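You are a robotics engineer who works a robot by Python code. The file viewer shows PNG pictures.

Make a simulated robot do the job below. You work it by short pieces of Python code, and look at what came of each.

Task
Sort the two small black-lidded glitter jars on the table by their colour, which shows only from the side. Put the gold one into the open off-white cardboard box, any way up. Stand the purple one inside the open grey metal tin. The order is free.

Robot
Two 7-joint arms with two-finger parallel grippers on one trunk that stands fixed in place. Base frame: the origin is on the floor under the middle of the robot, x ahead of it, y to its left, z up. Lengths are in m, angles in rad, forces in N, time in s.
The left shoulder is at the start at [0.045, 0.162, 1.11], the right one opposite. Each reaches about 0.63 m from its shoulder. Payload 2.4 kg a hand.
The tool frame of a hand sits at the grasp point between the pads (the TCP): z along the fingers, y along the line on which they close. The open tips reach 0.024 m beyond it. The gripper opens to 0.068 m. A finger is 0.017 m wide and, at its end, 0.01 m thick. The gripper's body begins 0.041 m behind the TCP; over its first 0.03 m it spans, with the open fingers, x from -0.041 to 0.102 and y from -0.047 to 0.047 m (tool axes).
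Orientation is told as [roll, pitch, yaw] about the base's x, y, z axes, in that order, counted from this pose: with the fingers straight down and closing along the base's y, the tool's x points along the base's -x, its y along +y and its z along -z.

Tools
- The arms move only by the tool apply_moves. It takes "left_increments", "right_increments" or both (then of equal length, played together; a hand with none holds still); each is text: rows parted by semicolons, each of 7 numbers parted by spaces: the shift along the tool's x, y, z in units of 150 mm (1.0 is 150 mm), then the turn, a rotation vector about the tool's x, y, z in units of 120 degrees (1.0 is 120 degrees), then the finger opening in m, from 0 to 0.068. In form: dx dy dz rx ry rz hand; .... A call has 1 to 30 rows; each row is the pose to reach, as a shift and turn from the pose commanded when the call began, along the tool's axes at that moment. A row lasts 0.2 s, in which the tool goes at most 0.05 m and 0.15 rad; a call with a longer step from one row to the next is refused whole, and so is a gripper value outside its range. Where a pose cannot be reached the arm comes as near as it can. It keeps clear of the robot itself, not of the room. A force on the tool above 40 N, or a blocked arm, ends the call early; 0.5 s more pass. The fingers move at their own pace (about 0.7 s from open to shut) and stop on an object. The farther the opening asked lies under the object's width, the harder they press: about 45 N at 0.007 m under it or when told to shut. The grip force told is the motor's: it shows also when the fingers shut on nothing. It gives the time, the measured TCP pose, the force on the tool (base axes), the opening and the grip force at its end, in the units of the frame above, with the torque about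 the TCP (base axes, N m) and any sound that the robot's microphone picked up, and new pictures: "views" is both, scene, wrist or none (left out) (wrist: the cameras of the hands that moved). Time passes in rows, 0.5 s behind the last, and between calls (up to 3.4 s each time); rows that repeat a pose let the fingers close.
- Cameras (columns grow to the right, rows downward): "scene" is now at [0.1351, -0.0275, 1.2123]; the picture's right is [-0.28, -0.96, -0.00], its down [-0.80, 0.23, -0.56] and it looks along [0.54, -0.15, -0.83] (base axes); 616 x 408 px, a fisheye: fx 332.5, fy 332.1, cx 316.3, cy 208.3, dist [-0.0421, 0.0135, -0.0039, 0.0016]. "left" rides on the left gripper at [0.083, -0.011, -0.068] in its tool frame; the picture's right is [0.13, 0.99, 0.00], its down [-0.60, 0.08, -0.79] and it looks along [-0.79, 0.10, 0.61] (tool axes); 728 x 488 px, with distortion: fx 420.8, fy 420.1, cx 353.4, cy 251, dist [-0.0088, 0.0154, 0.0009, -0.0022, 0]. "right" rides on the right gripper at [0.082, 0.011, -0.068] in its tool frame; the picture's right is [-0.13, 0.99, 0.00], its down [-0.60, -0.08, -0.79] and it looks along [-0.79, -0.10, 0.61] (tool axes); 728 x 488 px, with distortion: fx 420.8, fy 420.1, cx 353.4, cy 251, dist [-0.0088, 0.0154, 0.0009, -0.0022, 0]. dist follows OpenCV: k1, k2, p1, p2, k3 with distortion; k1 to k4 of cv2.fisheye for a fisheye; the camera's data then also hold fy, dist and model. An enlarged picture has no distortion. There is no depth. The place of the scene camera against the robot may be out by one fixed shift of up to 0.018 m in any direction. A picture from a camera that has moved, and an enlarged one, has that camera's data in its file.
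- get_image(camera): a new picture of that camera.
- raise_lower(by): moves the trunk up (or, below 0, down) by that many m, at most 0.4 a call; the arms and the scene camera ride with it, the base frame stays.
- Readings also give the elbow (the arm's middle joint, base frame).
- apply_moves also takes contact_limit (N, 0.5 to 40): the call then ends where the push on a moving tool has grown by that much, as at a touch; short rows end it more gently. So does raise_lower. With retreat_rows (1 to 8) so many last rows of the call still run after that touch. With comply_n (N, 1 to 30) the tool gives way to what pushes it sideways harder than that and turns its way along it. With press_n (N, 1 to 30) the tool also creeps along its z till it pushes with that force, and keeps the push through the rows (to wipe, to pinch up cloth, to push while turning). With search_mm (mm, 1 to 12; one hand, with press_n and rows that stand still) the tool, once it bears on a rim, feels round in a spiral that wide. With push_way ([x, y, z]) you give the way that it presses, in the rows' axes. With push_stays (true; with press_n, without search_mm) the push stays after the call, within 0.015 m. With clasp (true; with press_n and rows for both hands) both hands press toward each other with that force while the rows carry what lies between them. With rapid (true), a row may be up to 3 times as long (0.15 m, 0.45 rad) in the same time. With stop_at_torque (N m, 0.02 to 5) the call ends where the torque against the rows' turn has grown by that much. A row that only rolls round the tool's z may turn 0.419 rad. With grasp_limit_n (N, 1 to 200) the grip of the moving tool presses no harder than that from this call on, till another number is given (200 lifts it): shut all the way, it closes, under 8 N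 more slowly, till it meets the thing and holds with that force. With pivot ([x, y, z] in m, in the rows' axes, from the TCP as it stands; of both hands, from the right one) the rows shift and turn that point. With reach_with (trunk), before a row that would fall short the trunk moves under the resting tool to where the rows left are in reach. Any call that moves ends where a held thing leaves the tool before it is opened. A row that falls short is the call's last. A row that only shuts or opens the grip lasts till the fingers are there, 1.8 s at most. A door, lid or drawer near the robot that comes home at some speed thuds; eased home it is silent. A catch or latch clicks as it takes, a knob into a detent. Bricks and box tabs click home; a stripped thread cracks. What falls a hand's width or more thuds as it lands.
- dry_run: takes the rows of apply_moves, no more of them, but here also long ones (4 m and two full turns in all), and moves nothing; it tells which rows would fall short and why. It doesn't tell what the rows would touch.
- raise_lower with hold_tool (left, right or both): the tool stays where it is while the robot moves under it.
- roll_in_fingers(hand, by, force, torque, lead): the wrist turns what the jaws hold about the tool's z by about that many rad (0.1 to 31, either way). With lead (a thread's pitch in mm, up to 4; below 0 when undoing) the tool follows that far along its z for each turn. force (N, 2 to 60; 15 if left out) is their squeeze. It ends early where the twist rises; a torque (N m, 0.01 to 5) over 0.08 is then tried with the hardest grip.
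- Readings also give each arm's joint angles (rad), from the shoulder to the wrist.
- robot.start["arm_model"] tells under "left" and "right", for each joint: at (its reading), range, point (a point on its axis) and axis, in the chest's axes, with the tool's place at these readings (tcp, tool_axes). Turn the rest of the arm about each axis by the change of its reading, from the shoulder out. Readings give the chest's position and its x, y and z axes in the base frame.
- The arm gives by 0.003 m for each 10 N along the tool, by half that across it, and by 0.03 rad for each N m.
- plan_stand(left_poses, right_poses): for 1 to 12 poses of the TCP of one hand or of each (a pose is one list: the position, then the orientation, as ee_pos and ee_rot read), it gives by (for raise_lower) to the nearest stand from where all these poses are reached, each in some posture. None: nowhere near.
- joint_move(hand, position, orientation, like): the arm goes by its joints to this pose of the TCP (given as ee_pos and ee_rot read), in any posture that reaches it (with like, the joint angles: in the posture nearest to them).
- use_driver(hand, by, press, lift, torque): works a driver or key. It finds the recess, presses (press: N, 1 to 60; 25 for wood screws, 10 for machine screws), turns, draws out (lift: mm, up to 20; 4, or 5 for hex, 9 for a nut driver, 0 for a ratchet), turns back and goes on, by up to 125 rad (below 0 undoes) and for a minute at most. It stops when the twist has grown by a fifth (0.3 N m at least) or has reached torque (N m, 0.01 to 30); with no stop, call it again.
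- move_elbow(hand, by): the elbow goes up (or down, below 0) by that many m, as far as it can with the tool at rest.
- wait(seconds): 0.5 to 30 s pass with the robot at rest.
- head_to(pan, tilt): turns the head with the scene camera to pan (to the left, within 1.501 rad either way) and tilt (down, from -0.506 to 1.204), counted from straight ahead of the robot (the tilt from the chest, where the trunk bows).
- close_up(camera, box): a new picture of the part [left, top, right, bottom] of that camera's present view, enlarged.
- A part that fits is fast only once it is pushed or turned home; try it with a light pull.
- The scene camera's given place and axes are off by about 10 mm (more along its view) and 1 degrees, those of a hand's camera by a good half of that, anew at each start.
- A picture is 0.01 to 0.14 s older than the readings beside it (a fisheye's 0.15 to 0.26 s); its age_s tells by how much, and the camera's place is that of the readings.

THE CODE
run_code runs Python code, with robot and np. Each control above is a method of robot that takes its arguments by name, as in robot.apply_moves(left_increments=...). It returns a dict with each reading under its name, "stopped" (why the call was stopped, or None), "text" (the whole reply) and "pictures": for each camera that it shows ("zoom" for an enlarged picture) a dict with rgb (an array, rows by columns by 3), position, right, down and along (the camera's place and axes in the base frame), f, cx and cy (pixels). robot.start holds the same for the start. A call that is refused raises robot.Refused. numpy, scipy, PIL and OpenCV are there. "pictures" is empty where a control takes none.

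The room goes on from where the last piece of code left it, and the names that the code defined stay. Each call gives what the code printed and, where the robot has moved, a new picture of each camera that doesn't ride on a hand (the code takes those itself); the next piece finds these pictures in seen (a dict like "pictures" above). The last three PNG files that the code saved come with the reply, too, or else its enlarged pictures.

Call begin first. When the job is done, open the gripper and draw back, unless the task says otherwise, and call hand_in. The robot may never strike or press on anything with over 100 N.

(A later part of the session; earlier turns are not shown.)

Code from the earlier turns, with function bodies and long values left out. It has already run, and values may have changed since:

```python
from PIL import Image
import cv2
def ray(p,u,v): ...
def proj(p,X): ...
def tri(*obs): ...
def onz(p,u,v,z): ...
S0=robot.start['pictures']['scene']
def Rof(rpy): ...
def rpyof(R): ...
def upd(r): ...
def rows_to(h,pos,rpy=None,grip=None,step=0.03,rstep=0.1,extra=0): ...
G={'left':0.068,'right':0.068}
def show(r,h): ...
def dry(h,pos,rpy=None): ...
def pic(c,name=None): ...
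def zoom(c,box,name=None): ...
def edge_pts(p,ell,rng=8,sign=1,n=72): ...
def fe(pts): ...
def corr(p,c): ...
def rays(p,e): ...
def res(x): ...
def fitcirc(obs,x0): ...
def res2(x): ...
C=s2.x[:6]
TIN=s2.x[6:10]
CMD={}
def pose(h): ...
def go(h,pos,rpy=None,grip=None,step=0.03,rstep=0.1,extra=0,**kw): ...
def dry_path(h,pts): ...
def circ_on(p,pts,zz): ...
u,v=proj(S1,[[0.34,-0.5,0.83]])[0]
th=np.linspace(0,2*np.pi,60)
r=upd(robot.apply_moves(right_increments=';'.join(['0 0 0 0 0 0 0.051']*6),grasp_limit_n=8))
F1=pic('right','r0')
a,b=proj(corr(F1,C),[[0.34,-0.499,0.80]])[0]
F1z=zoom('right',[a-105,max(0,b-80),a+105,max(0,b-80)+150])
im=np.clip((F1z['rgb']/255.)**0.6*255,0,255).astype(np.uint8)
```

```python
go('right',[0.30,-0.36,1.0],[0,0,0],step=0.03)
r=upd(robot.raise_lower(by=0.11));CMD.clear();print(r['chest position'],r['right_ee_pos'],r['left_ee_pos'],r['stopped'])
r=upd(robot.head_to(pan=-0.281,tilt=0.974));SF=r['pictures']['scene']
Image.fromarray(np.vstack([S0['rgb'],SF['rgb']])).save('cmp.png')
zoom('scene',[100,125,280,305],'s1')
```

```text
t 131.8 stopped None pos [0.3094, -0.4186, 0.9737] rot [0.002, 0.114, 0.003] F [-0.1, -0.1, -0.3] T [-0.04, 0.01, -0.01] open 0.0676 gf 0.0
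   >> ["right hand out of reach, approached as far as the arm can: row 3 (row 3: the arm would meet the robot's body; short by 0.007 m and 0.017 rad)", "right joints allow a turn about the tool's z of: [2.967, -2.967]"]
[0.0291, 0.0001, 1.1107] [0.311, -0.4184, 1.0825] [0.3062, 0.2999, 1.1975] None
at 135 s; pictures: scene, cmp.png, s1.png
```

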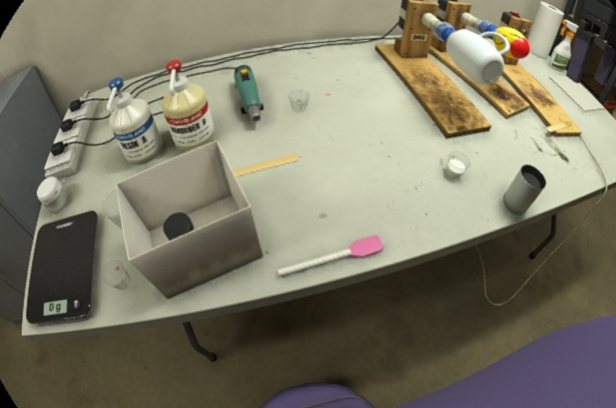

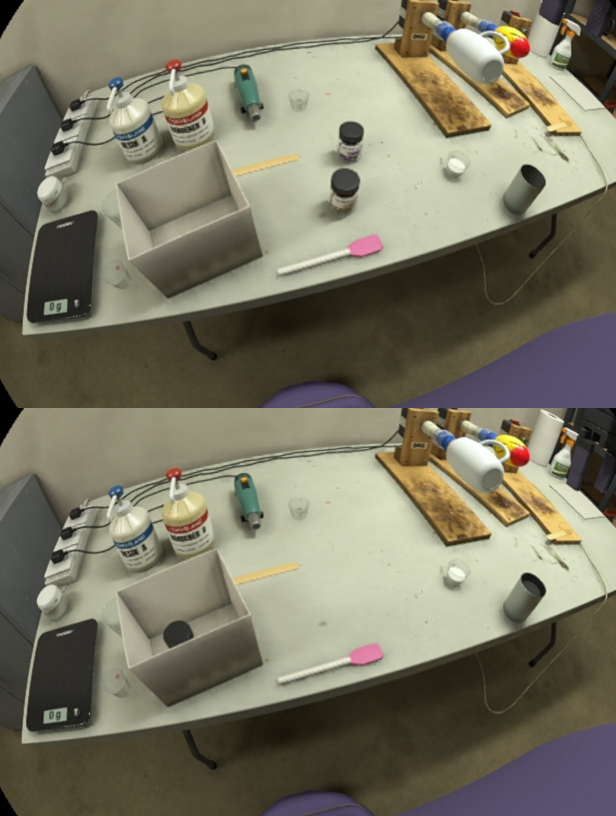

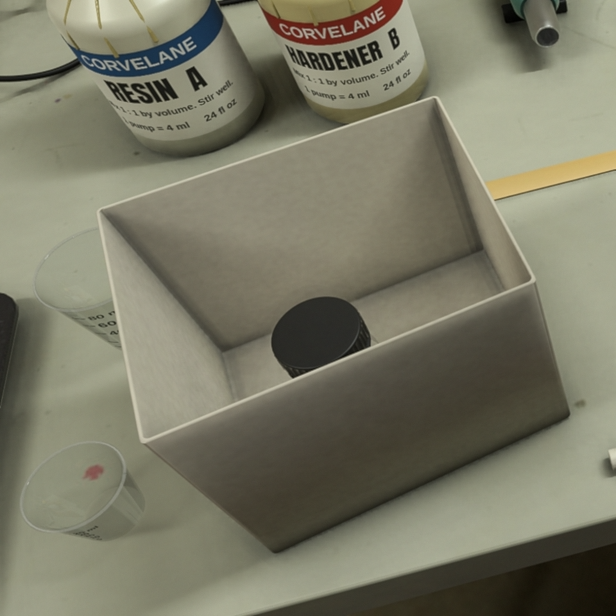

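Request:
hand_in()

```text
Handed in.
```

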